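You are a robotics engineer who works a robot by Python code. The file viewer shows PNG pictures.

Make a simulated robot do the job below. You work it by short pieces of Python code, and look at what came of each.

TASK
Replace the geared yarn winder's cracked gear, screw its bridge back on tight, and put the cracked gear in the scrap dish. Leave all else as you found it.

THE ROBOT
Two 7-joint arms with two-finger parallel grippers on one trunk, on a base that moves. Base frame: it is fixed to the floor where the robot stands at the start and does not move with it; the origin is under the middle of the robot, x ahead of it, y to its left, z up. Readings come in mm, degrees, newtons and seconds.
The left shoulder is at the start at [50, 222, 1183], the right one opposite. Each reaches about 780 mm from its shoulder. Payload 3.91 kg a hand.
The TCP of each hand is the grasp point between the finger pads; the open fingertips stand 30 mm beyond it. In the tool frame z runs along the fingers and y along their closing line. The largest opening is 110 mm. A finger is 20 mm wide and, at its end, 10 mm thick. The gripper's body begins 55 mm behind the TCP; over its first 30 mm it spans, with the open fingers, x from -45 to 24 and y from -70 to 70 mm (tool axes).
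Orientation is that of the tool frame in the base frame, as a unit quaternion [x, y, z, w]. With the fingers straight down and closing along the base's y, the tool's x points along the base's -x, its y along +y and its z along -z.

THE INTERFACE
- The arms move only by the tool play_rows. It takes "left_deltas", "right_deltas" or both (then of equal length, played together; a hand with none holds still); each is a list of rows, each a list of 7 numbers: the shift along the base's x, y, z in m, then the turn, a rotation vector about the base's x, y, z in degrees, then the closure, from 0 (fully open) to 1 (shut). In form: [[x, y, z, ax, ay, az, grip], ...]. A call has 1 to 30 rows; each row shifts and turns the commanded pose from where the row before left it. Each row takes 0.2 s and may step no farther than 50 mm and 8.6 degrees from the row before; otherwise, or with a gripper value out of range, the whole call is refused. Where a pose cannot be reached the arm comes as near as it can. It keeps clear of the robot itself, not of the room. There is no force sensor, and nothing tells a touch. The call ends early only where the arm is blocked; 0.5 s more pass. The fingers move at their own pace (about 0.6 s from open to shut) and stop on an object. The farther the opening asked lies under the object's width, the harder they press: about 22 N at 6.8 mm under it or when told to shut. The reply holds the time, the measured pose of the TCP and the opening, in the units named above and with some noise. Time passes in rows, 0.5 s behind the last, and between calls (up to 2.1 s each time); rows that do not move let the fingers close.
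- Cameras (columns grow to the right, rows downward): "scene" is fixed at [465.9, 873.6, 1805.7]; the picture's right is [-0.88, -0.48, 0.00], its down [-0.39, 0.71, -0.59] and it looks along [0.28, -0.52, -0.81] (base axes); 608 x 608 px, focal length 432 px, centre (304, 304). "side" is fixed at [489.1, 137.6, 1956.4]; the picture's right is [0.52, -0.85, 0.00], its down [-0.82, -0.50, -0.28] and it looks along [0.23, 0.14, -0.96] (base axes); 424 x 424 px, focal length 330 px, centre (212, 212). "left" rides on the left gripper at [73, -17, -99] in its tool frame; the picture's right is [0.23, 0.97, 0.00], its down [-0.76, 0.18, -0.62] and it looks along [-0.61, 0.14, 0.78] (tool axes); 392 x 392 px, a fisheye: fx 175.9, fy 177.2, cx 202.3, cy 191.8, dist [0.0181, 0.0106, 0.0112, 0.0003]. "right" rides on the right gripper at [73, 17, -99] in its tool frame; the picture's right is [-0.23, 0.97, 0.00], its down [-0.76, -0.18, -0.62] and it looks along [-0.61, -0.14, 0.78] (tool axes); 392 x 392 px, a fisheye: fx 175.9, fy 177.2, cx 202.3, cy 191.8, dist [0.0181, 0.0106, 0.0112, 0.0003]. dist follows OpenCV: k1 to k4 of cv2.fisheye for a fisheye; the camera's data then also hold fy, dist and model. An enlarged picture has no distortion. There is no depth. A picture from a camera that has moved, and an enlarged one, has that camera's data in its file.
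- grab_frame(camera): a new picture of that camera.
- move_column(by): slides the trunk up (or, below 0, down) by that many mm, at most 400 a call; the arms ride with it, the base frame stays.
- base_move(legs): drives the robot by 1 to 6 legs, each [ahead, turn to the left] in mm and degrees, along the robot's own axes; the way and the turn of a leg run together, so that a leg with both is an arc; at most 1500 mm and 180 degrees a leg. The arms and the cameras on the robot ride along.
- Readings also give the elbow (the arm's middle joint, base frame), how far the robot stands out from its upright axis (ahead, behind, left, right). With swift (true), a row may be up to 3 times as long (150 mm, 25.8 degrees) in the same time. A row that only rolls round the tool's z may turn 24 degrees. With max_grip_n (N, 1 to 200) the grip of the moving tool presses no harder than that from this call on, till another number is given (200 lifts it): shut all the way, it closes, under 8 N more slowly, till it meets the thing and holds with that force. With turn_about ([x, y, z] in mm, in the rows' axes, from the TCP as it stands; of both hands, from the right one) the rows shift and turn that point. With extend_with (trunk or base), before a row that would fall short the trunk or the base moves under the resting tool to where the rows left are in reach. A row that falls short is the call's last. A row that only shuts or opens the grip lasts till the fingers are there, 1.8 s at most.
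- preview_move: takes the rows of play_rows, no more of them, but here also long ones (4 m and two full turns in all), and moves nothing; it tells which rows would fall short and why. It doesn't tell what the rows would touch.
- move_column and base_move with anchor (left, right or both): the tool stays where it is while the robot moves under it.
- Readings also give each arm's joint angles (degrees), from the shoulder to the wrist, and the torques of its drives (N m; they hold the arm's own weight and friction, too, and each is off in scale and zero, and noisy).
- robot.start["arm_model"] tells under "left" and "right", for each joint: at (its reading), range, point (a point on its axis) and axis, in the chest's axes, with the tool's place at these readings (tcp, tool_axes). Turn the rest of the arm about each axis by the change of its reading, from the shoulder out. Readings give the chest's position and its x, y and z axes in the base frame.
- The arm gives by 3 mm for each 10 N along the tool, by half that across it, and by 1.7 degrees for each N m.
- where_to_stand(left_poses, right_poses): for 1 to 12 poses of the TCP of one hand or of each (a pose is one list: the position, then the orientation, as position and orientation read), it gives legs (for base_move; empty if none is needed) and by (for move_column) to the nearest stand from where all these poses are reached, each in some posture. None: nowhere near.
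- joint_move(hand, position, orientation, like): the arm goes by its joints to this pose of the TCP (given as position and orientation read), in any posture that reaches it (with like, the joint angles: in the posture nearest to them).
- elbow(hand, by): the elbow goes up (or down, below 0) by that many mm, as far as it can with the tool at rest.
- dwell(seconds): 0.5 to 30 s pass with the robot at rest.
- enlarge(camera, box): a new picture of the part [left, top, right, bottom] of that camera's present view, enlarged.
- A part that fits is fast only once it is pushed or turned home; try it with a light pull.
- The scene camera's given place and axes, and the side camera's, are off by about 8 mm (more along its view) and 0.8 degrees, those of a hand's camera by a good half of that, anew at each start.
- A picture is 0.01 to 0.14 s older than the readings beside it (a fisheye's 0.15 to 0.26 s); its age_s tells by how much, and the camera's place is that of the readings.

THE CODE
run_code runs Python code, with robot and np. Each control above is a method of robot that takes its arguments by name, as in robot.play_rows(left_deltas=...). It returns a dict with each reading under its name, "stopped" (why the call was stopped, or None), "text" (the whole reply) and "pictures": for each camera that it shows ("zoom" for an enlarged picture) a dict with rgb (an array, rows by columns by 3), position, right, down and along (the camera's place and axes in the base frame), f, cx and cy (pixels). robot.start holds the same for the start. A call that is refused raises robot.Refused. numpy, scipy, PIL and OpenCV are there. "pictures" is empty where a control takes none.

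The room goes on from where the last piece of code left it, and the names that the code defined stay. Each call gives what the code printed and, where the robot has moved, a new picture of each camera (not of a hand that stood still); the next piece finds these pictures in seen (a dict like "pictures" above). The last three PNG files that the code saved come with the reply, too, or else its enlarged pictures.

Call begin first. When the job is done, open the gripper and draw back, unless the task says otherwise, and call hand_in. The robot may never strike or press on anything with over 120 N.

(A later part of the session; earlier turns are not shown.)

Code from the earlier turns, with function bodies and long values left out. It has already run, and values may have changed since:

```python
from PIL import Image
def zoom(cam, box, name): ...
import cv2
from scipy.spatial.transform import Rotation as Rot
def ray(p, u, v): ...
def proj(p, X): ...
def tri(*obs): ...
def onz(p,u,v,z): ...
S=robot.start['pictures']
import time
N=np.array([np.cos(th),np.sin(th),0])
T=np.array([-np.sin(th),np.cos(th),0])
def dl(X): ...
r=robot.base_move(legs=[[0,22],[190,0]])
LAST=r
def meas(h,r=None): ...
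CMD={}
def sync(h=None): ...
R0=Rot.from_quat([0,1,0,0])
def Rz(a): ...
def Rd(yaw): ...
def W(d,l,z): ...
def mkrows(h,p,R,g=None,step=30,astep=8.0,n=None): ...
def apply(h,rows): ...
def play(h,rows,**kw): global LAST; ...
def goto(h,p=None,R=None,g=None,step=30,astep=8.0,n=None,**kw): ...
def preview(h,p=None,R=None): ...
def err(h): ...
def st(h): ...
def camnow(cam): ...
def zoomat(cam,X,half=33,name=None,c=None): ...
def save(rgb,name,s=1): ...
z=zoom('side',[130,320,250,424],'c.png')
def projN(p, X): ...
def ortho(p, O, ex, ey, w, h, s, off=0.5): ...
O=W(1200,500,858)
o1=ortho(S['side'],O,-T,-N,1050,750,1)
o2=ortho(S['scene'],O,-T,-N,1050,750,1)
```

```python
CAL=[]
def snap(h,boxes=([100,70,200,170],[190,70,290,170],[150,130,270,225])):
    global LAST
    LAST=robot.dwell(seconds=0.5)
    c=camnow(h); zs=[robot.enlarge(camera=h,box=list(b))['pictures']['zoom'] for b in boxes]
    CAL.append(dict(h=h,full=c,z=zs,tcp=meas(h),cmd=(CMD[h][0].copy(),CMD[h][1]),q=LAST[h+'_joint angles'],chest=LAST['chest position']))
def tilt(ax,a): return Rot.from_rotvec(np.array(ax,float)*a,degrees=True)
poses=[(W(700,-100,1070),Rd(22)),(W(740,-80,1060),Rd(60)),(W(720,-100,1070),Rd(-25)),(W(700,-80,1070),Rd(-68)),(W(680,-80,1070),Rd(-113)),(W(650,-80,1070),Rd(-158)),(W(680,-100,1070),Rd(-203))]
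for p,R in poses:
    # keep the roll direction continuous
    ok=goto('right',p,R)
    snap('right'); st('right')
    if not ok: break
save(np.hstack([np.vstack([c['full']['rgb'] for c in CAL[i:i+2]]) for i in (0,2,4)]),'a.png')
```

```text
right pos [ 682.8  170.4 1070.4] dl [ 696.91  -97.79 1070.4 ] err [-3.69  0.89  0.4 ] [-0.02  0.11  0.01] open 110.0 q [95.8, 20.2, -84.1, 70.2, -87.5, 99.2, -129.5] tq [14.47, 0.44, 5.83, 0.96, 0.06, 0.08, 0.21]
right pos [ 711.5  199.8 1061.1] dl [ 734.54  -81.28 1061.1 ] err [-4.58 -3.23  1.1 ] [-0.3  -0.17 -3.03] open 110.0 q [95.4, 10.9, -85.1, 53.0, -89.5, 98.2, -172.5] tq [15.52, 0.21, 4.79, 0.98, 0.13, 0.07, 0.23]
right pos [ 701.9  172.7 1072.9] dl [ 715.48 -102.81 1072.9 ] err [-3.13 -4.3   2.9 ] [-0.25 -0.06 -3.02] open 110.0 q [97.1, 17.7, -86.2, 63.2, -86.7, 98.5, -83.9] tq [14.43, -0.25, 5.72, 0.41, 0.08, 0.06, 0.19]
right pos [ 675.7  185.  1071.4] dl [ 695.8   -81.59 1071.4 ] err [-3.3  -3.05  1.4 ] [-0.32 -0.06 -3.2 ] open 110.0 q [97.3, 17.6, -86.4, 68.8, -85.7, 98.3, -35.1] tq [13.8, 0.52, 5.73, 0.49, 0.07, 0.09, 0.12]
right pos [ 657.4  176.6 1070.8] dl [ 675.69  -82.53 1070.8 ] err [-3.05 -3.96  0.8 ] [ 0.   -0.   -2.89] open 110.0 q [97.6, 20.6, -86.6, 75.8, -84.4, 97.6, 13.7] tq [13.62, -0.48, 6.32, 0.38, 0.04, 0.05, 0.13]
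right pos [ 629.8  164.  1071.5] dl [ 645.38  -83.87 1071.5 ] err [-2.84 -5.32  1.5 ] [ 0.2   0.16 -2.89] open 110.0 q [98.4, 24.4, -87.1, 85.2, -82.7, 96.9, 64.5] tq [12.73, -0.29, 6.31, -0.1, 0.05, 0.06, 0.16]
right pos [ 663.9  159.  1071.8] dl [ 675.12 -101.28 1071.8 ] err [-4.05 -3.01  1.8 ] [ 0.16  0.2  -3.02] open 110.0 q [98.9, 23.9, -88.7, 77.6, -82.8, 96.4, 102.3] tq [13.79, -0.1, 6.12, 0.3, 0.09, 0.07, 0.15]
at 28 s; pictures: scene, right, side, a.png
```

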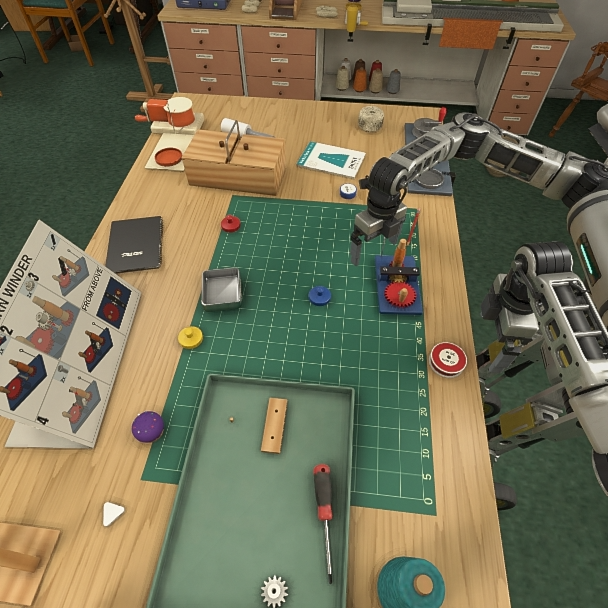

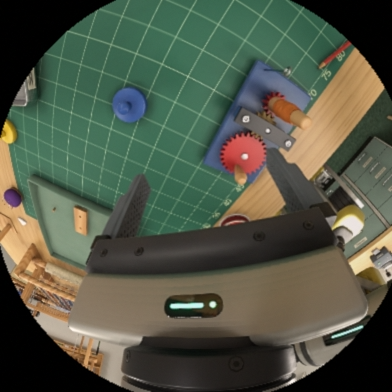

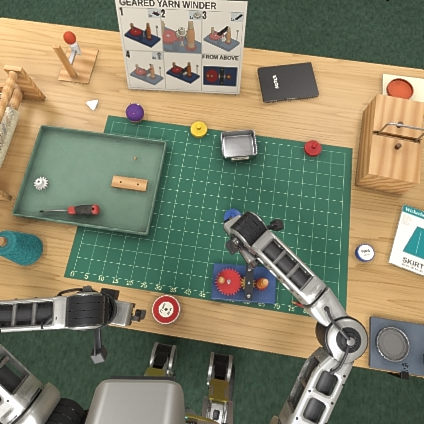

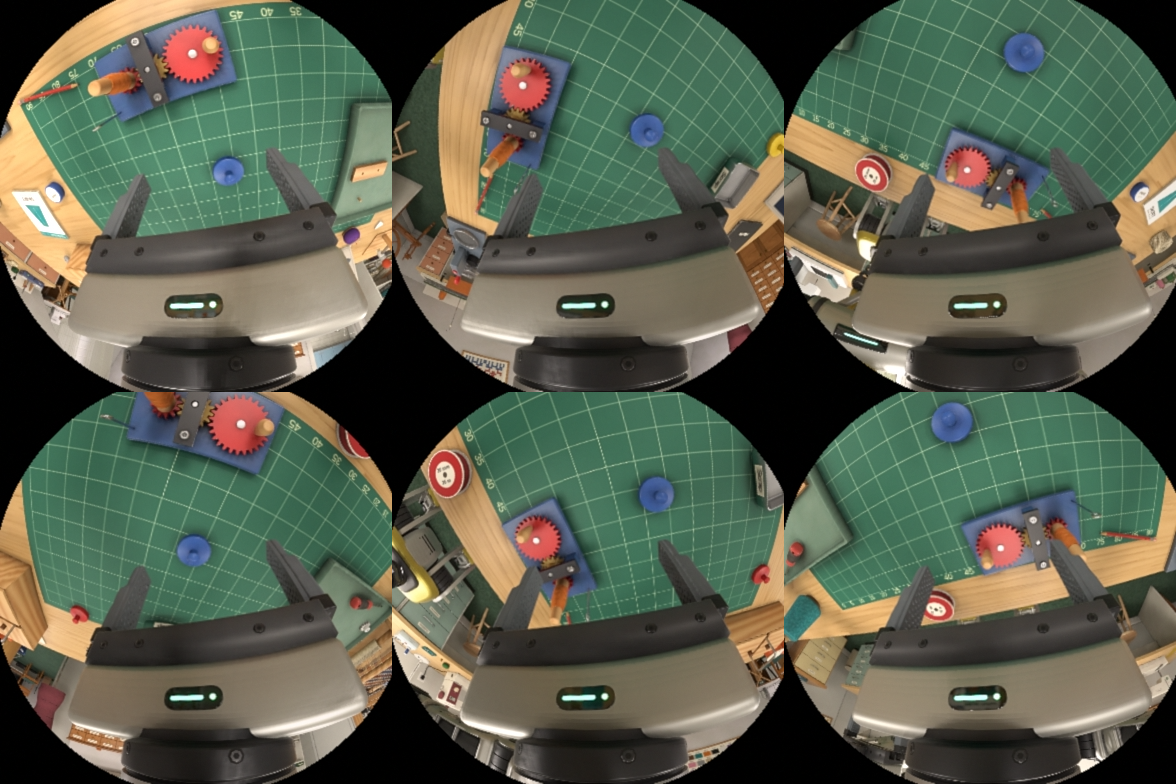

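```python
print(LAST['text'])
def play(h,rows,**kw):
    global LAST
    for i in range(0,len(rows),30):
        c=rows[i:i+30]
        r=robot.play_rows(**{h+'_deltas':c},**kw); LAST=r
        apply(h,c)
        tail=[l for l in r['text'].split('\n') if ':' not in l or l.split(':')[0] not in r]
        if tail and not r['stopped']: print('NOTE',tail)
        if r['stopped']:
            print('STOPPED',tail, r['stopped']); sync(h); return False
    return True
sync('right')
poses=[(W(690,-80,1070),Rd(-90)),(W(720,-60,990),Rd(-40)),(W(720,-40,980),Rd(10)),(W(720,-40,1040),tilt(T,-25)*Rd(10)),(W(680,-60,1060),tilt(T,20)*Rd(10)),(W(680,-60,1060),tilt(N,20)*Rd(0)),(W(680,-100,1070),tilt(N,-20)*Rd(0)),(W(600,-160,1150),Rd(0))]
for p,R in poses:
    ok=goto('right',p,R)
    snap('right'); st('right')
    if not ok: break
save(np.hstack([np.vstack([c['full']['rgb'] for c in CAL[i:i+2]]) for i in range(7,len(CAL)-1,2)]),'a.png')
```

```text
t: 28.4
left_position: [364.1, 330.6, 1142.7]
left_orientation: [-0.192, 0.981, 0.0, 0.0]
left_opening: 110.0
left_joint angles: [123.0, 52.0, -91.7, 127.8, 121.0, -96.5, 77.4]
left_joint torques: [11.22, -1.52, 3.67, -1.55, 0.07, 0.09, 0.03]
left_elbow: [190.4, 555.3, 1290.1]
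right_position: [663.9, 159.0, 1071.8]
right_orientation: [0.974, -0.225, -0.002, -0.001]
right_opening: 110.0
right_joint angles: [98.9, 23.9, -88.7, 77.6, -82.8, 96.4, 102.3]
right_joint torques: [13.79, -0.1, 6.12, 0.3, 0.09, 0.07, 0.15]
right_elbow: [578.3, -116.0, 1224.0]
trunk travel left (down, up): [-425.0, 57.0]
robot x, y, heading: [154.3, 64.8, 22.1]
stands out: [569.0, 293.0, 504.0, 387.0]
chest position: [154.0, 62.8, 1180.8]
chest axes: [[0.9267, 0.3759, 0.0], [-0.3759, 0.9267, 0.0], [0.0, 0.0, 1.0]]
right pos [ 671.   181.5 1069.3] dl [ 690.13  -83.08 1069.3 ] err [ 1.27 -2.8  -0.7 ] [ 0.08  0.24 -0.  ] open 110.0 q [97.5, 18.5, -86.5, 70.5, -85.0, 97.8, -15.3] tq [14.38, -0.1, 6.04, 0.52, 0.04, 0.08, 0.2]
right pos [691.8 212.6 991. ] dl [721.07 -62.03 991.  ] err [ 1.75 -1.49  1.  ] [-0.14  0.29 -0.24] open 110.0 q [89.9, 11.4, -89.5, 58.7, -90.2, 90.6, -70.5] tq [15.48, -0.26, 5.64, 1.03, 0.07, 0.05, 0.23]
right pos [683.8 231.1 979.3] dl [720.58 -41.88 979.3 ] err [ 1.24 -1.53 -0.7 ] [-0.35  0.08 -0.24] open 110.0 q [88.9, 7.7, -90.0, 55.4, -90.7, 89.6, -119.9] tq [15.36, -0.85, 5.13, 1.12, 0.06, 0.11, 0.21]
right pos [ 682.5  230.7 1040.4] dl [ 719.22  -41.77 1040.4 ] err [-0.06 -1.93  0.4 ] [-0.01  0.35 -0.22] open 110.0 q [96.1, 18.3, -92.3, 83.7, -106.7, 80.3, -100.4] tq [13.6, -0.21, 6.06, -0.09, -0.29, -0.11, 0.17]
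right pos [ 653.1  199.1 1060.4] dl [ 680.13  -60.05 1060.4 ] err [ 0.14 -0.    0.4 ] [-0.06  0.21 -0.1 ] open 110.0 q [94.6, 5.7, -87.5, 45.6, -75.0, 110.4, -124.7] tq [15.47, 0.01, 4.86, 1.27, 0.32, 0.26, 0.14]
right pos [ 654.6  197.6 1061. ] dl [ 680.96  -62.01 1061.  ] err [ 1.64 -1.5   1.  ] [-0.02  0.26 -0.19] open 110.0 q [90.3, 26.9, -80.5, 78.9, -79.0, 83.7, -105.5] tq [13.85, -0.59, 6.33, 0.93, 0.31, -0.18, 0.15]
right pos [ 668.1  160.6 1070.3] dl [ 679.61 -101.37 1070.3 ] err [ 0.15 -1.41  0.3 ] [ 0.02 -0.03 -0.23] open 110.0 q [103.8, 12.1, -99.9, 69.6, -86.3, 104.9, -102.9] tq [13.81, 0.53, 5.71, -0.39, -0.13, 0.32, 0.2]
right pos [ 617.8   75.8 1149.5] dl [ 601.21 -161.15 1149.5 ] err [ 1.55 -0.61 -0.5 ] [-0.11  0.23 -0.11] open 110.0 q [112.9, 39.0, -91.7, 96.6, -70.5, 100.7, -98.7] tq [11.87, -1.25, 6.24, -0.58, 0.07, 0.05, 0.21]
at 47 s; pictures: scene, right, side, a.png
```

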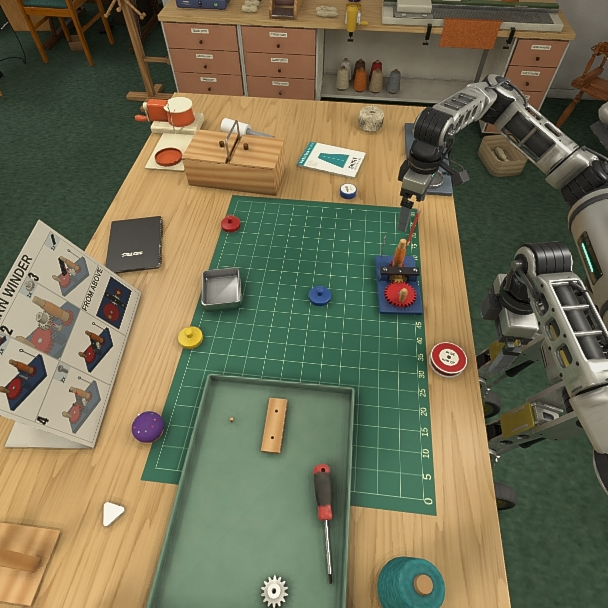

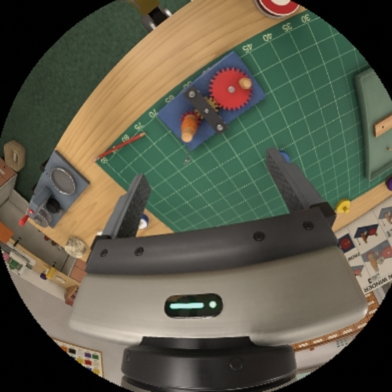

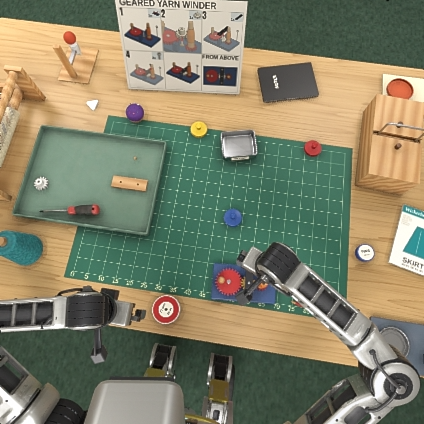

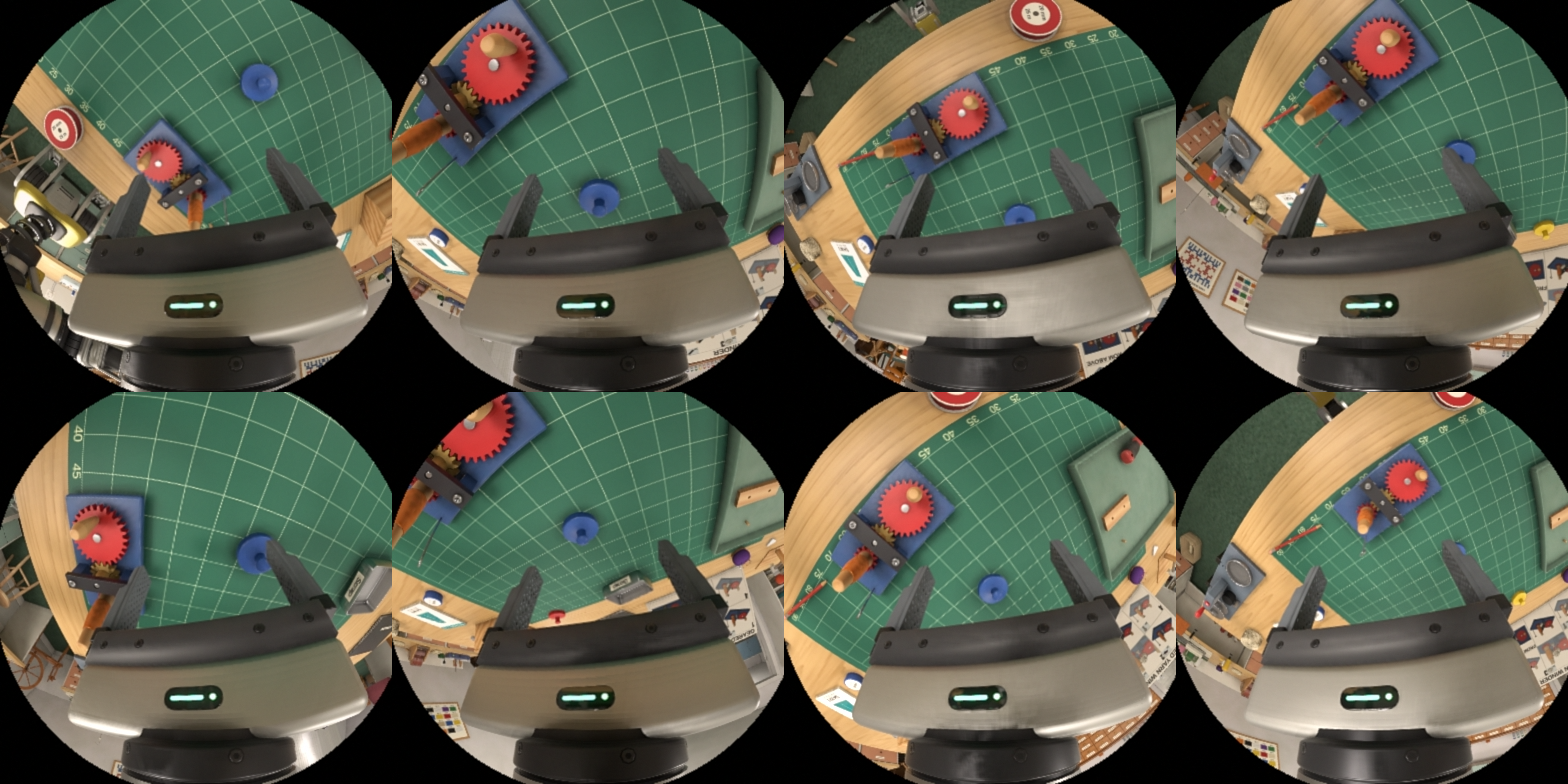

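```python
from scipy.optimize import least_squares
from scipy import ndimage as ndi
MAT=dict(O=W(541,413,858),yaw=22.0,su=47.6,sv=46.8)
def matframe(M=None):
    M=M or MAT; a=np.radians(M['yaw'])
    return np.array(M['O']),np.array([np.sin(a),-np.cos(a),0]),np.array([np.cos(a),np.sin(a),0])
def gridpts(ij,M=None):
    M=M or MAT; O,eu,ev=matframe(M); ij=np.asarray(ij,float)
    return O+ij[...,:1]*M['su']*eu+ij[...,1:2]*M['sv']*ev
def camR(p): 
    return Rot.from_matrix(np.array([p['right'],p['down'],p['along']]).T)
def withpose(p,pos,R):
    q=dict(p); m=R.as_matrix(); q['position']=np.array(pos); q['right'],q['down'],q['along']=m[:,0],m[:,1],m[:,2]; return q
def detect(p,search=10,off=0.5,maxmmpx=2.2,arm=13):
    O,eu,ev=matframe(); out=[]; n=p['rgb'].shape[0]; s=3; H=search+arm+3
    img=p['rgb'].astype(np.float32)
    for i in range(0,19):
        for j in range(1,13):
            X=gridpts([i,j])
            if (X-p['position'])@p['along']<20: continue
            cs=projN(p,X+np.array([[a,b] for a in(-1,1) for b in(-1,1)])@np.array([eu,ev])*(arm+2))
            if cs.min()<1 or cs.max()>n-1: continue
            J=np.array([projN(p,X+eu)-projN(p,X),projN(p,X+ev)-projN(p,X)])
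            if 1/np.linalg.svd(J)[1][-1]>maxmmpx: continue
            g=np.arange(-H*s,H*s+1)/s
            P=X+g[None,:,None]*eu+g[:,None,None]*ev
            uv=(projN(p,P)-off).astype(np.float32)
            pat=cv2.remap(img,uv[...,0],uv[...,1],cv2.INTER_CUBIC,borderMode=cv2.BORDER_REPLICATE)
            r=pat[...,0]+pat[...,1]; r=r-np.median(r)
            c=[0.,0.]; good=True
            for it in range(3):
                for ax in (0,1):
                    sel=(np.abs(g-c[1-ax])<arm)&(np.abs(g-c[1-ax])>3)
                    prof=(r[sel,:].mean(0) if ax==0 else r[:,sel].mean(1))
                    prof=ndi.gaussian_filter1d(prof,0.5*s)-ndi.gaussian_filter1d(prof,3*s)
                    m=np.abs(g)<=search; k=np.argmax(np.where(m,prof,-1e9))
                    if prof[k]<4 or abs(g[k])>=search-0.3: good=False; break
                    y0,y1,y2=prof[k-1:k+2]; c[ax]=g[k]+0.5*(y0-y2)/(y0-2*y1+y2)/s
                if not good: break
            if not good: continue
            box=(np.abs(g[None,:]-c[0])<arm)&(np.abs(g[:,None]-c[1])<arm)
            bg=box&(np.abs(g[None,:]-c[0])>4.5)&(np.abs(g[:,None]-c[1])>4.5)
            px=pat[bg]
            green=(px[:,1]>px[:,0]*1.35)&(px[:,1]>px[:,2]*0.95)
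            if green.mean()<0.99 or px[:,1].std()>9: continue
            out.append((i,j,*projN(p,X+c[0]*eu+c[1]*ev)))
    return np.array(out).reshape(-1,4)
def pnp(pics,pos,R,search=(12,4,3),**kw):
    for sr in search:
        D=[detect(withpose(p,pos,R),sr,**kw) for p in pics]
        def res(x):
            return np.concatenate([((projN(withpose(p,pos+x[:3],R*Rot.from_rotvec(x[3:]/300)),gridpts(d[:,:2]))-d[:,2:])*300/p['f']).ravel() for p,d in zip(pics,D) if len(d)]+[x*0.002])
        s=least_squares(res,np.zeros(6),loss='soft_l1',f_scale=0.2)
        pos=pos+s.x[:3]; R=R*Rot.from_rotvec(s.x[3:]/300)
    return pos,R,D,np.median(np.abs(s.fun)),np.abs(s.fun).max()
for c in CAL:
    p=c['z'][0]
    c['pos'],c['R'],c['D'],e,em=pnp(c['z'],np.array(p['position']),camR(p))
    print([len(d) for d in c['D']],round(e,3),round(em,2),camR(p).inv().apply(c['pos']-p['position']),(camR(p).inv()*c['R']).as_rotvec(degrees=True))
```

```text
[0, 0, 0] 0.0 0.0 [0. 0. 0.] [0. 0. 0.]
[12, 8, 18] 0.161 0.86 [ -2.41 -18.08   3.52] [0.12 0.08 0.12]
[3, 8, 24] 0.134 0.44 [ -8.45 -14.1    5.78] [0.4  0.24 0.2 ]
[4, 7, 16] 0.134 0.45 [ -5.98 -11.35   7.27] [0.34 0.03 0.15]
[9, 8, 0] 0.109 0.5 [-2.59 -7.37  9.71] [ 0.69 -0.03  0.16]
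[13, 3, 2] 0.128 0.46 [  1.47 -11.79   8.84] [ 0.05 -0.07  0.09]
[10, 2, 13] 0.099 0.65 [  3.55 -11.34   6.65] [ 0.53 -0.1   0.08]
[5, 8, 9] 0.156 0.64 [-5.96 -9.55  9.38] [0.48 0.06 0.17]
[3, 3, 12] 0.122 0.43 [ -7.93 -11.52   7.17] [0.59 0.12 0.08]
[0, 0, 0] 0.0 0.0 [0. 0. 0.] [0. 0. 0.]
[9, 17, 22] 0.13 0.74 [ 9.03 -1.1  36.85] [0.13 0.03 0.1 ]
[0, 8, 11] 0.122 0.38 [ -4.91 -12.66   8.63] [0.11 0.36 0.27]
[0, 0, 0] 0.0 0.0 [0. 0. 0.] [ 0.  0. -0.]
[0, 0, 0] 0.0 0.0 [0. 0. 0.] [0. 0. 0.]
[0, 0, 0] 0.0 0.0 [0. 0. 0.] [0. 0. 0.]
at 47 s; pictures: none, as the robot has not moved
```

```python
HE={'right':np.zeros(6),'left':np.zeros(6)}
def corr(p,h,he=None):
    he=HE[h] if he is None else he; R=camR(p)
    return np.array(p['position'])+R.apply(he[:3]), R*Rot.from_rotvec(he[3:],degrees=True)
def cc(p,h): return withpose(p,*corr(p,h))
def m2v(M): return np.array([*M['O'],M['yaw'],M['su'],M['sv']])
def v2m(v): return dict(O=np.array(v[:3]),yaw=v[3],su=v[4],sv=v[5])
def bundle(cs,hands=('right',),fixmat=False):
    global MAT
    def res(x):
        M=MAT if fixmat else v2m(x[:6]); o=[]
        for c in cs:
            k=hands.index(c['h']); pos,R=corr(c['z'][0],c['h'],x[6+6*k:12+6*k])
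            for p,d in zip(c['z'],c['D']):
                if len(d): o.append(((projN(withpose(p,pos,R),gridpts(d[:,:2],M))-d[:,2:])*300/p['f']).ravel())
        return np.concatenate(o)
    s=least_squares(res,np.concatenate([m2v(MAT)]+[HE[h] for h in hands]),loss='soft_l1',f_scale=1.0)
    if not fixmat: MAT=v2m(s.x[:6])
    for k,h in enumerate(hands): HE[h]=s.x[6+6*k:12+6*k]
    print('MAT',dl(MAT['O']),MAT['yaw'],MAT['su'],MAT['sv'],'HE',HE,'med',np.median(np.abs(s.fun)))
bundle([c for i,c in enumerate(CAL) if i in (1,2,3,4,5,6,7,8,11)])
for rep in range(2):
    for c in CAL:
        p=c['z'][0]; p0,Ra=corr(p,'right')
        c['pos'],c['R'],c['D'],e,em=pnp(c['z'],p0,Ra,search=(8,3))
        if rep: print([len(d) for d in c['D']],round(e,3),round(em,2),c['pos']-p0,(c['R']*Ra.inv()).as_rotvec(degrees=True))
    bundle(CAL)
```

```text
MAT [546.67 416.41 877.09] 21.898037375276857 47.756888427579604 46.774944144670705 HE {'right': array([-2.8 , -0.14, -8.84,  0.51,  0.05,  0.27]), 'left': array([0., 0., 0., 0., 0., 0.])} med 0.25826354954543185
MAT [546.81 411.68 877.42] 22.047440704370622 47.29758632837914 46.31595330266752 HE {'right': array([-1.06, -1.78, -6.78,  0.37, -0.21, -0.  ]), 'left': array([0., 0., 0., 0., 0., 0.])} med 0.4516294216980532
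[7, 9, 22] 0.133 0.44 [-1.28 -1.79 -0.01] [0.14 0.03 0.08]
[11, 8, 18] 0.141 0.51 [ 0.93 -0.96 -0.29] [0.26 0.21 0.12]
[3, 8, 24] 0.135 0.51 [-1.76 -0.27 -0.32] [ 0.21 -0.18  0.11]
[4, 7, 16] 0.127 0.49 [-1.48  1.46 -0.15] [-0.1  -0.35  0.05]
[9, 8, 1] 0.122 0.49 [-2.22 -0.49  0.96] [ 0.12 -0.5  -0.03]
[13, 3, 2] 0.169 0.56 [ 0.62  0.95 -0.93] [-0.18  0.1   0.07]
[10, 2, 13] 0.123 0.42 [-0.35  0.45 -0.39] [-0.01  0.03  0.03]
[5, 8, 9] 0.135 0.51 [-2.83  0.67 -0.37] [-0.05 -0.44  0.07]
[3, 3, 12] 0.147 0.47 [-1.25 -1.56  0.23] [ 0.19 -0.16  0.16]
[3, 4, 7] 0.174 0.66 [ 0.02 -0.53  0.18] [ 0.19 -0.1   0.09]
[9, 17, 22] 0.096 0.61 [-0.2  -1.35 -0.04] [ 0.11 -0.15  0.14]
[0, 8, 11] 0.14 0.45 [-0.69 -2.   -0.43] [ 0.46 -0.23 -0.06]
[3, 13, 16] 0.106 0.45 [-1.77 -1.34 -1.54] [ 0.2  -0.33 -0.08]
[10, 7, 38] 0.087 0.4 [-0.44 -0.66 -0.24] [ 0.02 -0.08  0.1 ]
[3, 10, 35] 0.088 0.35 [-1.9  -3.53  2.05] [ 0.27 -0.07  0.07]
MAT [546.78 411.72 877.39] 22.049314244067027 47.30075626831235 46.31880537849818 HE {'right': array([-1.08, -1.78, -6.79,  0.37, -0.2 , -0.01]), 'left': array([0., 0., 0., 0., 0., 0.])} med 0.44666898427051704
at 47 s; pictures: none, as the robot has not moved
```

```python
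AM=robot.start['arm_model']
def fk(h,q):
    m=AM[h]; p=np.array(m['tcp'],float); R=Rot.from_matrix(np.array(m['tool_axes']).T)
    for k in range(6,-1,-1):
        Q=Rot.from_rotvec(np.array(m['axis'][k])/np.linalg.norm(m['axis'][k])*(q[k]-m['at'][k]),degrees=True); o=np.array(m['point'][k])
        p=o+Q.apply(p-o); R=Q*R
    return p,R
for c in CAL:
    p=c['z'][0]; tp,tR=c['tcp']; cp,cR=c['cmd']
    f,fR=fk('right',c['q']); f=Rz(22.08).apply(f)+c['chest']
    print(tR.inv().apply(p['position']-tp),(tR.inv()*camR(p)).as_rotvec(degrees=True),'| cmd',cR.inv().apply(p['position']-cp),'| fk-tcp',f-tp, (Rz(22.08)*fR*tR.inv()).as_rotvec(degrees=True),c['chest'])
def bundle2(cs,src):
    def res(x):
        M=v2m(x[:6]); o=[]
        for c in cs:
            tp,tR=src(c); pos=tp+tR.apply(x[6:9]); R=tR*Rot.from_rotvec(x[9:12],degrees=True)
            for p,d in zip(c['z'],c['D']):
                if len(d): o.append(((projN(withpose(p,pos,R),gridpts(d[:,:2],M))-d[:,2:])*300/p['f']).ravel())
        return np.concatenate(o)
    c=cs[0]; tp,tR=src(c)
    s=least_squares(res,np.concatenate([m2v(MAT),tR.inv().apply(c['pos']-tp),(tR.inv()*c['R']).as_rotvec(degrees=True)]))
    print(s.x,'rms',s.fun.std()); return s
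def srcfk(c):
    f,fR=fk(c['h'],c['q']); return Rz(22.08).apply(f)+c['chest'],Rz(22.08)*fR
for cs in (CAL,CAL[7:]):
    for nm,src in [('cam',lambda c:(c['z'][0]['position'],camR(c['z'][0]))),('tcp',lambda c:c['tcp']),('cmd',lambda c:c['cmd']),('fk',srcfk)]:
        print(nm,end=' '); bundle2(cs,src)
```

```text
[ 72.3   15.38 -98.05] [-27.64 -34.63  98.73] | cmd [ 75.19  17.54 -98.6 ] | fk-tcp [ 0.56 -0.47 -1.51] [ 0.09 -0.12  0.05] [154.0, 62.8, 1180.7]
[ 73.4   16.35 -99.48] [-27.33 -34.6   98.82] | cmd [  77.21   23.07 -100.7 ] | fk-tcp [ 0.32  0.15 -0.94] [-0.04  0.12 -0.04] [154.0, 62.8, 1180.7]
[ 72.53  16.88 -98.97] [-27.51 -34.52  98.79] | cmd [  72.83   15.8  -101.6 ] | fk-tcp [ 0.02  0.73 -1.98] [ 0.08  0.03 -0.04] [154.0, 62.8, 1180.8]
[ 72.39  16.19 -98.82] [-27.42 -34.6   98.63] | cmd [ 70.33  16.12 -99.8 ] | fk-tcp [-0.35 -0.39 -1.37] [-0.09  0.04  0.08] [154.0, 62.8, 1180.8]
[ 73.19  17.5  -99.  ] [-27.26 -34.64  98.67] | cmd [ 67.37  19.9  -99.8 ] | fk-tcp [-0.07  0.43 -1.04] [0.04 0.14 0.07] [154.0, 62.8, 1180.8]
[ 73.99  16.27 -99.17] [-27.58 -34.52  98.77] | cmd [  68.56   24.27 -100.5 ] | fk-tcp [ 0.75  0.13 -1.56] [-0.13  0.01 -0.08] [154.0, 62.8, 1180.8]
[ 76.19  17.58 -98.65] [-27.45 -34.68  98.82] | cmd [  73.04   26.05 -100.1 ] | fk-tcp [ 1.2  -0.52 -2.12] [0.01 0.04 0.01] [154.0, 62.8, 1180.8]
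[ 74.34  17.98 -98.97] [-27.44 -34.55  98.77] | cmd [ 71.4   19.67 -98.3 ] | fk-tcp [-0.65  1.37  0.29] [ 0.07 -0.06 -0.04] [153.0, 62.5, 1179.5]
[ 73.16  17.56 -98.32] [-27.51 -34.56  98.75] | cmd [ 70.56  18.36 -99.4 ] | fk-tcp [-0.74 -0.6  -0.14] [-0.04 -0.08  0.12] [153.0, 62.5, 1179.5]
[ 72.94  16.9  -98.92] [-27.43 -34.45  98.68] | cmd [ 71.66  16.06 -98.3 ] | fk-tcp [-0.11 -0.12  0.49] [ 0.07  0.14 -0.07] [153.0, 62.5, 1179.5]
[ 72.71  17.4  -97.94] [-27.26 -34.57  98.8 ] | cmd [ 72.22  15.97 -99.03] | fk-tcp [ 0.72 -0.14 -0.55] [-0.05  0.15 -0.09] [153.0, 62.5, 1179.5]
[ 73.52  15.8  -98.86] [-27.46 -34.58  98.71] | cmd [ 73.11  15.84 -99.57] | fk-tcp [ 0.57 -1.25  0.12] [ 0.05 -0.02  0.03] [154.0, 62.5, 1187.0]
[ 72.78  17.51 -99.67] [-27.37 -34.45  98.76] | cmd [  70.92   16.75 -101.53] | fk-tcp [-0.36  0.33 -0.59] [0.05 0.16 0.08] [154.0, 62.5, 1187.0]
[ 73.19  17.21 -99.36] [-27.33 -34.52  98.74] | cmd [ 72.89  16.08 -99.22] | fk-tcp [0.83 1.75 0.49] [-0.01 -0.04  0.  ] [154.3, 63.8, 1185.4]
[ 72.83  18.36 -97.95] [-27.43 -34.59  98.64] | cmd [ 70.85  18.09 -97.7 ] | fk-tcp [-0.94  0.85  0.26] [-0.11 -0.01  0.04] [152.9, 63.4, 1186.7]
cam [352.83 586.47 877.4   22.05  47.29  46.31  -1.14  -1.78  -6.78   0.38  -0.2   -0.  ] rms 0.6549446598203731
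tcp [ 353.    585.01  878.05   22.1    47.13   46.1    78.96   16.44 -102.77  -27.03  -34.24   98.85] rms 0.5252671039778242
cmd [ 342.54  593.11  873.5    22.68   48.23   47.54   80.94   20.23 -106.13  -26.92  -34.75   99.4 ] rms 2.792881637477969
fk [ 353.39  578.18  879.99   22.53   46.61   45.71   78.71   15.8  -102.29  -27.24  -34.18   98.43] rms 0.5717541996334919
cam [355.26 581.06 880.01  22.19  46.79  45.79  -2.78  -0.53  -6.01   0.42   0.02  -0.09] rms 0.3818463681544067
tcp [ 351.6   585.33  877.43   22.12   47.24   46.25   79.36   16.53 -103.15  -26.95  -34.28   98.8 ] rms 0.3934203751094274
cmd [ 348.78  586.75  877.98   22.37   47.32   46.47   79.08   17.26 -104.98  -26.88  -34.18   98.71] rms 0.5272403638599638
fk [ 353.04  579.03  879.72   22.5    46.66   45.74   78.95   16.03 -101.75  -27.27  -34.18   98.49] rms 0.6169038372145588
at 47 s; pictures: none, as the robot has not moved
```

```python
sync('left')
goto('right',W(520,-330,1150),Rd(0))
poses=[(W(620,60,1100),Rd(22)),(W(700,30,1060),Rd(60)),(W(700,30,1060),Rd(-25)),(W(680,20,1060),Rd(-80)),(W(650,20,1060),Rd(-135)),(W(680,20,1060),Rd(-190)),(W(680,20,1060),Rd(-100)),(W(700,20,990),Rd(-20)),(W(720,20,1060),tilt(T,-35)*Rd(10)),(W(660,20,1060),tilt(T,18)*Rd(10)),(W(680,0,1060),tilt(N,-30)*Rd(0)),(W(660,40,1060),tilt(N,15)*Rd(0)),(W(600,150,1120),Rd(22))]
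n0=len(CAL)
for p,R in poses:
    ok=goto('left',p,R)
    snap('left',boxes=([110,70,210,170],[200,70,300,170],[130,130,260,225])); st('left')
    if not ok: break
```

```text
left pos [ 554.8  289.8 1099.6] dl [ 622.96   60.87 1099.6 ] err [ 2.42  1.91 -0.4 ] [0.   0.   0.15] open 110.0 q [109.3, 21.8, -97.1, 88.2, 107.9, -90.8, 65.5] tq [18.39, 0.79, 4.55, -0.74, 0.05, 0.08, 0.05]
left pos [ 639.3  289.6 1060.4] dl [ 701.23   29.03 1060.4 ] err [ 1.51 -0.44  0.4 ] [0.2  0.11 0.26] open 110.0 q [103.9, 7.4, -102.3, 60.5, 106.9, -88.0, 89.3] tq [21.52, 1.43, 3.92, -0.77, 0.04, 0.09, 0.02]
left pos [ 639.2  290.  1060. ] dl [ 701.29   29.43 1060.  ] err [ 1.41 -0.04  0.  ] [-0.16 -0.2  -0.18] open 110.0 q [101.9, 7.9, -98.3, 60.5, 103.5, -90.0, 4.5] tq [21.21, 0.64, 3.9, -0.49, 0.06, 0.02, 0.09]
left pos [ 624.3  274.6 1060.4] dl [ 681.71   20.74 1060.4 ] err [1.31 1.32 0.4 ] [-0.07 -0.09 -0.1 ] open 110.0 q [100.2, 9.4, -94.2, 66.7, 100.4, -91.5, -45.1] tq [20.89, 0.55, 4.22, -0.35, 0.04, 0.05, 0.09]
left pos [ 596.2  262.2 1060.5] dl [ 651.01   19.77 1060.5 ] err [1.02 0.16 0.5 ] [-0.04  0.11 -0.08] open 110.0 q [98.9, 12.7, -91.7, 76.7, 98.4, -92.4, -93.1] tq [20.32, 0.14, 4.47, -0.36, 0.04, 0.06, 0.05]
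left pos [ 624.7  274.4 1059.9] dl [ 682.    20.4 1059.9] err [ 1.71  1.12 -0.1 ] [ 0.01  0.11 -0.1 ] open 110.0 q [97.6, 9.2, -89.7, 66.3, 96.3, -94.6, -154.9] tq [21.13, 1.01, 4.34, 0.04, 0.04, 0.09, 0.05]
left pos [ 624.6  274.2 1059.7] dl [ 681.84   20.25 1059.7 ] err [ 1.61  0.92 -0.3 ] [-0.24  0.1  -0.23] open 110.0 q [99.8, 9.3, -93.1, 66.5, 99.6, -92.4, -65.2] tq [20.45, 0.5, 4.24, -0.42, 0.03, 0.04, 0.0]
left pos [642.4 281.7 990.2] dl [701.15  20.54 990.2 ] err [0.86 0.93 0.2 ] [-0.21  0.15 -0.15] open 110.0 q [94.6, 6.3, -100.3, 60.0, 99.1, -83.9, 10.5] tq [21.46, 0.91, 4.23, -0.19, 0.1, 0.02, 0.02]
left pos [ 660.1  287.9 1059.6] dl [ 719.88   19.66 1059.6 ] err [ 0.02 -0.36 -0.4 ] [-0.2   0.19 -0.18] open 110.0 q [106.1, 14.8, -105.4, 88.6, 71.4, -70.1, 67.5] tq [19.35, 1.34, 4.43, -0.86, -0.31, 0.21, 0.01]
left pos [ 604.3  264.9 1059.8] dl [ 659.53   19.24 1059.8 ] err [-0.15 -0.88 -0.2 ] [-0.27 -0.21 -0.19] open 110.0 q [98.0, 3.4, -94.3, 51.6, 112.4, -103.7, 37.7] tq [21.13, 1.05, 3.51, -0.24, 0.21, -0.21, 0.02]
left pos [ 632.1  255.2 1060.5] dl [ 681.67   -0.17 1060.5 ] err [1.61 0.47 0.5 ] [-0.26  0.23  0.03] open 110.0 q [90.7, 22.0, -84.4, 76.5, 107.4, -71.6, 30.5] tq [20.69, -0.09, 4.92, 0.31, 0.26, 0.5, 0.08]
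left pos [ 597.2  284.6 1061.5] dl [ 660.33   40.16 1061.5 ] err [0.24 0.27 1.5 ] [-0.23 -0.13  0.23] open 110.0 q [103.7, 6.1, -99.9, 69.1, 98.8, -100.2, 39.1] tq [19.67, 1.39, 4.07, -0.74, -0.04, -0.19, 0.02]
left pos [ 500.9  362.8 1119.9] dl [ 600.33  148.74 1119.9 ] err [ 0.78 -1.04 -0.1 ] [-0.11 -0.02  0.01] open 110.0 q [110.3, 37.9, -93.0, 98.8, 107.4, -96.9, 61.3] tq [16.13, -0.9, 4.53, -1.03, 0.06, 0.02, 0.05]
at 80 s; pictures: scene, right, left, side, 218_zoom.png, 219_zoom.png, 220_zoom.png
```

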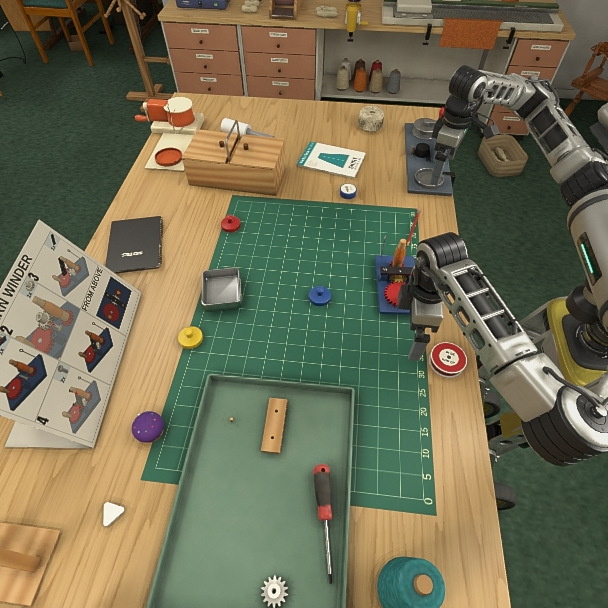

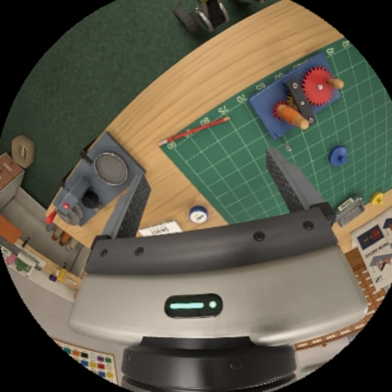

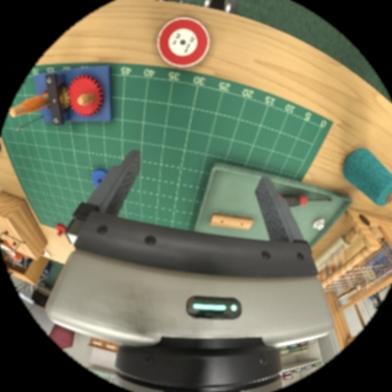

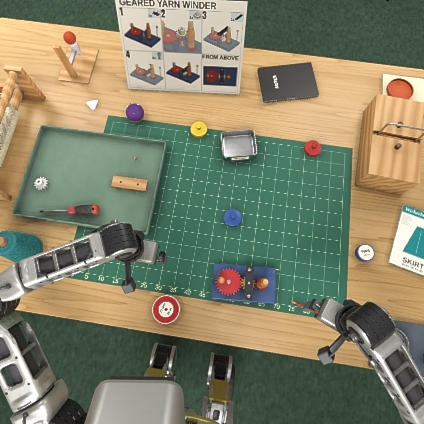

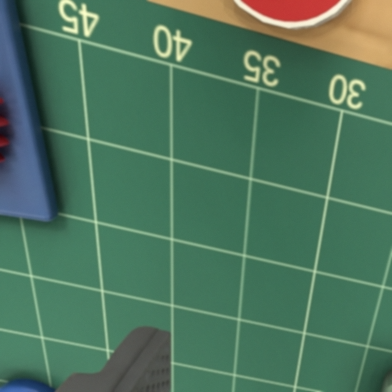

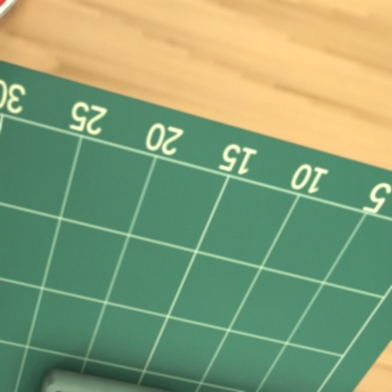

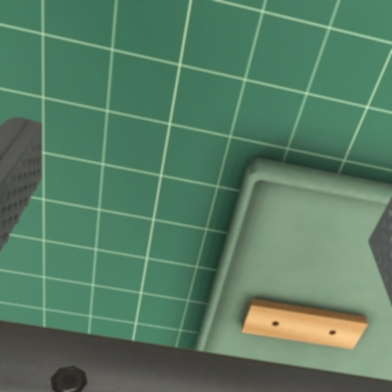

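```python
for c in CAL[n0:]:
    p=c['z'][0]; p0,Ra=corr(p,'left')
    c['pos'],c['R'],c['D'],e,em=pnp(c['z'],p0,Ra,search=(14,5,3))
    print([len(d) for d in c['D']],round(e,3),round(em,2),Ra.inv().apply(c['pos']-p0),(Ra.inv()*c['R']).as_rotvec(degrees=True))
NOM={}
for h in ('left','right'):
    cs=[c for c in CAL if c['h']==h]
    t=np.mean([c['tcp'][1].inv().apply(c['z'][0]['position']-c['tcp'][0]) for c in cs],0)
    R=Rot.concatenate([c['tcp'][1].inv()*camR(c['z'][0]) for c in cs]).mean()
    NOM[h]=(t,R); print(h,t,R.as_matrix().T)
def tcp_from_cam(p,h):
    t,Rn=NOM[h]; R=camR(p)*Rn.inv(); return np.array(p['position'])-R.apply(t),R
def avgpose(*ps):
    return np.mean([a for a,b in ps],0),Rot.concatenate([b for a,b in ps]).mean()
good=[c for c in CAL if sum(len(d) for d in c['D'])>=12]
def res(x):
    M=v2m(x[:6]); o=[]
    for n,c in enumerate(good):
        k=0 if c['h']=='left' else 1; he=x[6+6*k:12+6*k]; dx=x[18+6*n:24+6*n]
        tp,tR=avgpose(c['tcp'],tcp_from_cam(c['z'][0],c['h']))
        tp=tp+dx[:3]; tR=Rot.from_rotvec(dx[3:],degrees=True)*tR
        pos=tp+tR.apply(he[:3]); R=tR*NOM[c['h']][1]*Rot.from_rotvec(he[3:],degrees=True)
        for p,d in zip(c['z'],c['D']):
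            if len(d): o.append(((projN(withpose(p,pos,R),gridpts(d[:,:2],M))-d[:,2:])*300/p['f']).ravel()/0.2)
        o.append(dx[:3]/0.5); o.append(dx[3:]/0.08)
    return np.concatenate(o)
x0=np.concatenate([m2v(MAT),NOM['left'][0],np.zeros(3),NOM['right'][0],np.zeros(3),np.zeros(6*len(good))])
s=least_squares(res,x0,loss='soft_l1',f_scale=2,max_nfev=12)
cov=np.linalg.inv(s.jac.T@s.jac)
print(s.x[:18]); print(np.sqrt(np.diag(cov))[:18]); print(s.fun.std()); print(s.x[18:].reshape(-1,6).std(0))
```

```text
[10, 12, 30] 0.121 0.45 [ 1.46 -2.52 -7.18] [-0.02 -0.6   0.05]
[6, 11, 16] 0.094 0.44 [ 1.44 -3.71 -7.1 ] [ 0.11 -0.84 -0.08]
[7, 9, 22] 0.119 0.43 [ 4.3  -4.03 -7.29] [-0.01 -0.74  0.08]
[6, 10, 15] 0.139 0.42 [ 3.73 -4.96 -8.68] [ 0.03 -0.33  0.21]
[8, 9, 5] 0.094 0.5 [ 2.52 -5.48 -9.8 ] [ 0.31 -0.42  0.27]
[9, 6, 12] 0.143 0.48 [ -1.57  -6.49 -10.58] [ 0.23 -0.43  0.14]
[8, 9, 13] 0.129 0.6 [ 1.16 -5.02 -9.67] [ 0.14 -0.02  0.24]
[3, 6, 10] 0.151 0.55 [ 3.13 -5.19 -6.95] [-0.18 -0.58 -0.02]
[17, 18, 20] 0.081 0.37 [ 2.51 -6.13 -6.63] [ 0.04 -0.81 -0.15]
[2, 8, 14] 0.122 0.33 [ 2.79 -4.26 -7.4 ] [-0.3  -0.72  0.08]
[19, 9, 36] 0.128 0.49 [ 2.75 -4.09 -7.14] [ 0.04 -0.65 -0.05]
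[10, 10, 23] 0.124 0.57 [ 1.12 -3.27 -6.24] [-0.09 -0.46  0.1 ]
[14, 12, 22] 0.105 0.41 [ 3.01 -3.35 -8.27] [-0.11 -0.53 -0.04]
left [ 73.7  -17.17 -98.87] [[ 0.23  0.97  0.  ]
 [-0.76  0.18 -0.62]
 [-0.61  0.14  0.78]]
right [ 73.3   16.99 -98.81] [[-0.23  0.97  0.  ]
 [-0.76 -0.18 -0.62]
 [-0.61 -0.14  0.78]]
[ 353.94  584.93  875.12   22.18   47.11   45.89   75.51  -17.3  -100.37    1.17   -0.16    0.04   75.07   17.19 -100.36    1.03   -0.28   -0.16]
[0.71 0.73 0.68 0.08 0.07 0.07 0.36 0.3  0.57 0.07 0.08 0.08 0.25 0.25 0.59 0.05 0.07 0.07]
3.1576504959168186
[0.16 0.12 0.07 0.24 0.3  0.15]
at 80 s; pictures: none, as the robot has not moved
```

```python
t0=time.time()
s=least_squares(res,s.x,method='lm',x_scale='jac')
cov=np.linalg.inv(s.jac.T@s.jac)
print(s.x[:18]); print(np.sqrt(np.diag(cov))[:18]); print(s.fun.std(),np.abs(s.fun).max()); print(s.x[18:].reshape(-1,6).std(0), time.time()-t0)
print(s.x[18:].reshape(-1,6))
```

```text
[ 351.77  581.63  879.79   22.42   46.97   46.01   82.28  -17.99 -102.65   -0.03   -0.34   -0.23   79.62   15.25 -103.35    0.32    0.24   -0.2 ]
[0.55 0.58 0.56 0.06 0.06 0.06 0.23 0.22 0.47 0.03 0.05 0.05 0.19 0.19 0.48 0.03 0.05 0.05]
0.9491648011584364 3.1035879089674188
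[0.43 0.44 0.5  0.04 0.07 0.04] 17.54931139945984
[[-0.52 -0.51 -0.35 -0.04  0.    0.01]
 [-0.61  0.59  0.01  0.04  0.07  0.02]
 [-0.46  0.66 -0.31  0.11  0.01  0.04]
 [-0.33  0.06  0.11 -0.04 -0.04  0.02]
 [-0.27 -0.36  0.42  0.02 -0.01 -0.06]
 [-0.22 -0.41 -0.54 -0.03  0.05 -0.  ]
 [-0.48 -0.32 -0.22  0.03 -0.05 -0.07]
 [-0.43  0.3  -0.39  0.03 -0.04 -0.03]
 [-0.18 -0.73  0.3   0.03  0.04  0.08]
 [-0.01  0.74  0.78 -0.02 -0.01  0.04]
 [ 0.31  0.12  0.52  0.04  0.04  0.01]
 [ 0.11 -0.54 -0.45 -0.04 -0.05 -0.01]
 [-0.62  0.1  -0.43 -0.03 -0.01 -0.03]
 [ 0.27  0.15  0.01 -0.1  -0.06 -0.  ]
 [-0.22 -0.64  0.8  -0.01 -0.    0.03]
 [ 0.18 -0.34  0.5  -0.04 -0.05  0.02]
 [-0.2   0.22 -0.55 -0.04 -0.17 -0.08]
 [-0.08  0.75 -0.39  0.01  0.05 -0.04]
 [ 0.53 -0.16  0.31  0.04 -0.11 -0.01]
 [ 0.88  0.14  0.01 -0.   -0.15 -0.01]
 [ 0.58  0.73  0.73 -0.   -0.11 -0.04]
 [-0.06  0.2   1.01  0.08 -0.18  0.12]
 [ 0.35 -0.04 -0.44 -0.03 -0.1   0.02]
 [ 0.45  0.18 -0.75 -0.05  0.05 -0.  ]
 [ 0.37  0.3  -0.38 -0.04 -0.15  0.03]
 [-0.1  -0.21 -0.4  -0.03 -0.07  0.01]
 [ 0.95 -0.7  -0.48 -0.    0.03  0.01]
 [-0.17 -0.27  0.56  0.03 -0.09  0.01]]
at 80 s; pictures: none, as the robot has not moved
```

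```python
MAT=v2m(s.x[:6])
HEY={'left':(s.x[6:9].copy(),NOM['left'][1]*Rot.from_rotvec(s.x[9:12],degrees=True)),'right':(s.x[12:15].copy(),NOM['right'][1]*Rot.from_rotvec(s.x[15:18],degrees=True))}
def camfrom(p,h,tp,tR):
    return withpose(p,tp+tR.apply(HEY[h][0]),tR*HEY[h][1])
def toolcam(p,h): return camfrom(p,h,np.zeros(3),Rot.identity())
def handcam(p,h):
    return camfrom(p,h,*avgpose(meas(h),tcp_from_cam(p,h)))
FIX={}
for cam,boxes in [('side',[[150,120,260,230],[250,130,360,240],[250,215,360,325],[160,200,250,290],[60,180,170,290]]),('scene',[[200,195,320,315],[310,195,430,315],[180,290,300,410],[300,290,440,430],[340,400,450,510],[140,380,240,480]])]:
    ps=[robot.enlarge(camera=cam,box=b)['pictures']['zoom'] for b in boxes]
    p=ps[0]; pos0=np.array(p['position']); Ra=camR(p)
    # coarse: earlier rectified picks at z=858
    if cam=='side': picks={(0,0):(88,657),(18,0):(952,648),(18,12):(946,87),(0,12):(85,96)}
    else: picks={(0,0):(84,660),(18,0):(939,659),(18,12):(937,100),(0,12):(83,99)}
    uv=np.array([projN(S[cam],W(1200-v[1],500-v[0],858)) for v in picks.values()]); G=gridpts(list(picks.keys()))
    f=least_squares(lambda x:np.concatenate([(projN(withpose(S[cam],pos0+x[:3],Ra*Rot.from_rotvec(x[3:]/1000)),G)-uv).ravel(),x*0.01]),np.zeros(6))
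    pos,R,D,e,em=pnp(ps,pos0+f.x[:3],Ra*Rot.from_rotvec(f.x[3:]/1000),search=(8,4,3))
    FIX[cam]=(pos,R); print(cam,[len(d) for d in D],e,em,pos-pos0,(Ra.inv()*R).as_rotvec(degrees=True))
def fixcam(p,cam): return withpose(p,*FIX[cam])
def mark(p,pts,s=2,col=(255,0,255),img=None,lines=()):
    im=cv2.resize(p['rgb'],None,fx=s,fy=s,interpolation=cv2.INTER_CUBIC) if img is None else img
    for X in pts:
        u,v=projN(p,X)*s-0.5
        if abs(u)<5000 and abs(v)<5000: cv2.drawMarker(im,(int(round(u)),int(round(v))),col,cv2.MARKER_CROSS,7,1)
    for l in lines:
        uv=(projN(p,np.array(l))*s-0.5)
        cv2.polylines(im,[np.round(uv*16).astype(np.int32)],False,col,1,cv2.LINE_AA,4)
    return im
ims=[]
for h in ('left','right'):
    c=toolcam(camnow(h),h); row=[]
    for sy in (-1,1):
        p=toolcam(zoomat(h,[0,sy*55,10],40,c=c),h)
        row.append(mark(p,[[0,sy*55,0]],1.5,lines=[[[-10,sy*55,-30],[-10,sy*55,30],[10,sy*55,30],[10,sy*55,-30]]]))
    ims.append(np.hstack(row))
save(np.vstack(ims),'a.png')
```

```text
side [36, 48, 29, 25, 2] 0.038185794775958744 0.15101702469061465 [-2.38 -1.45 -2.28] [ 0.31 -0.2   0.21]
scene [42, 36, 20, 28, 9, 2] 0.03365429939011604 0.1391166854418309 [-1.   -4.14  1.06] [ 0.52 -0.23 -0.18]
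at 80 s; pictures: a.png
```

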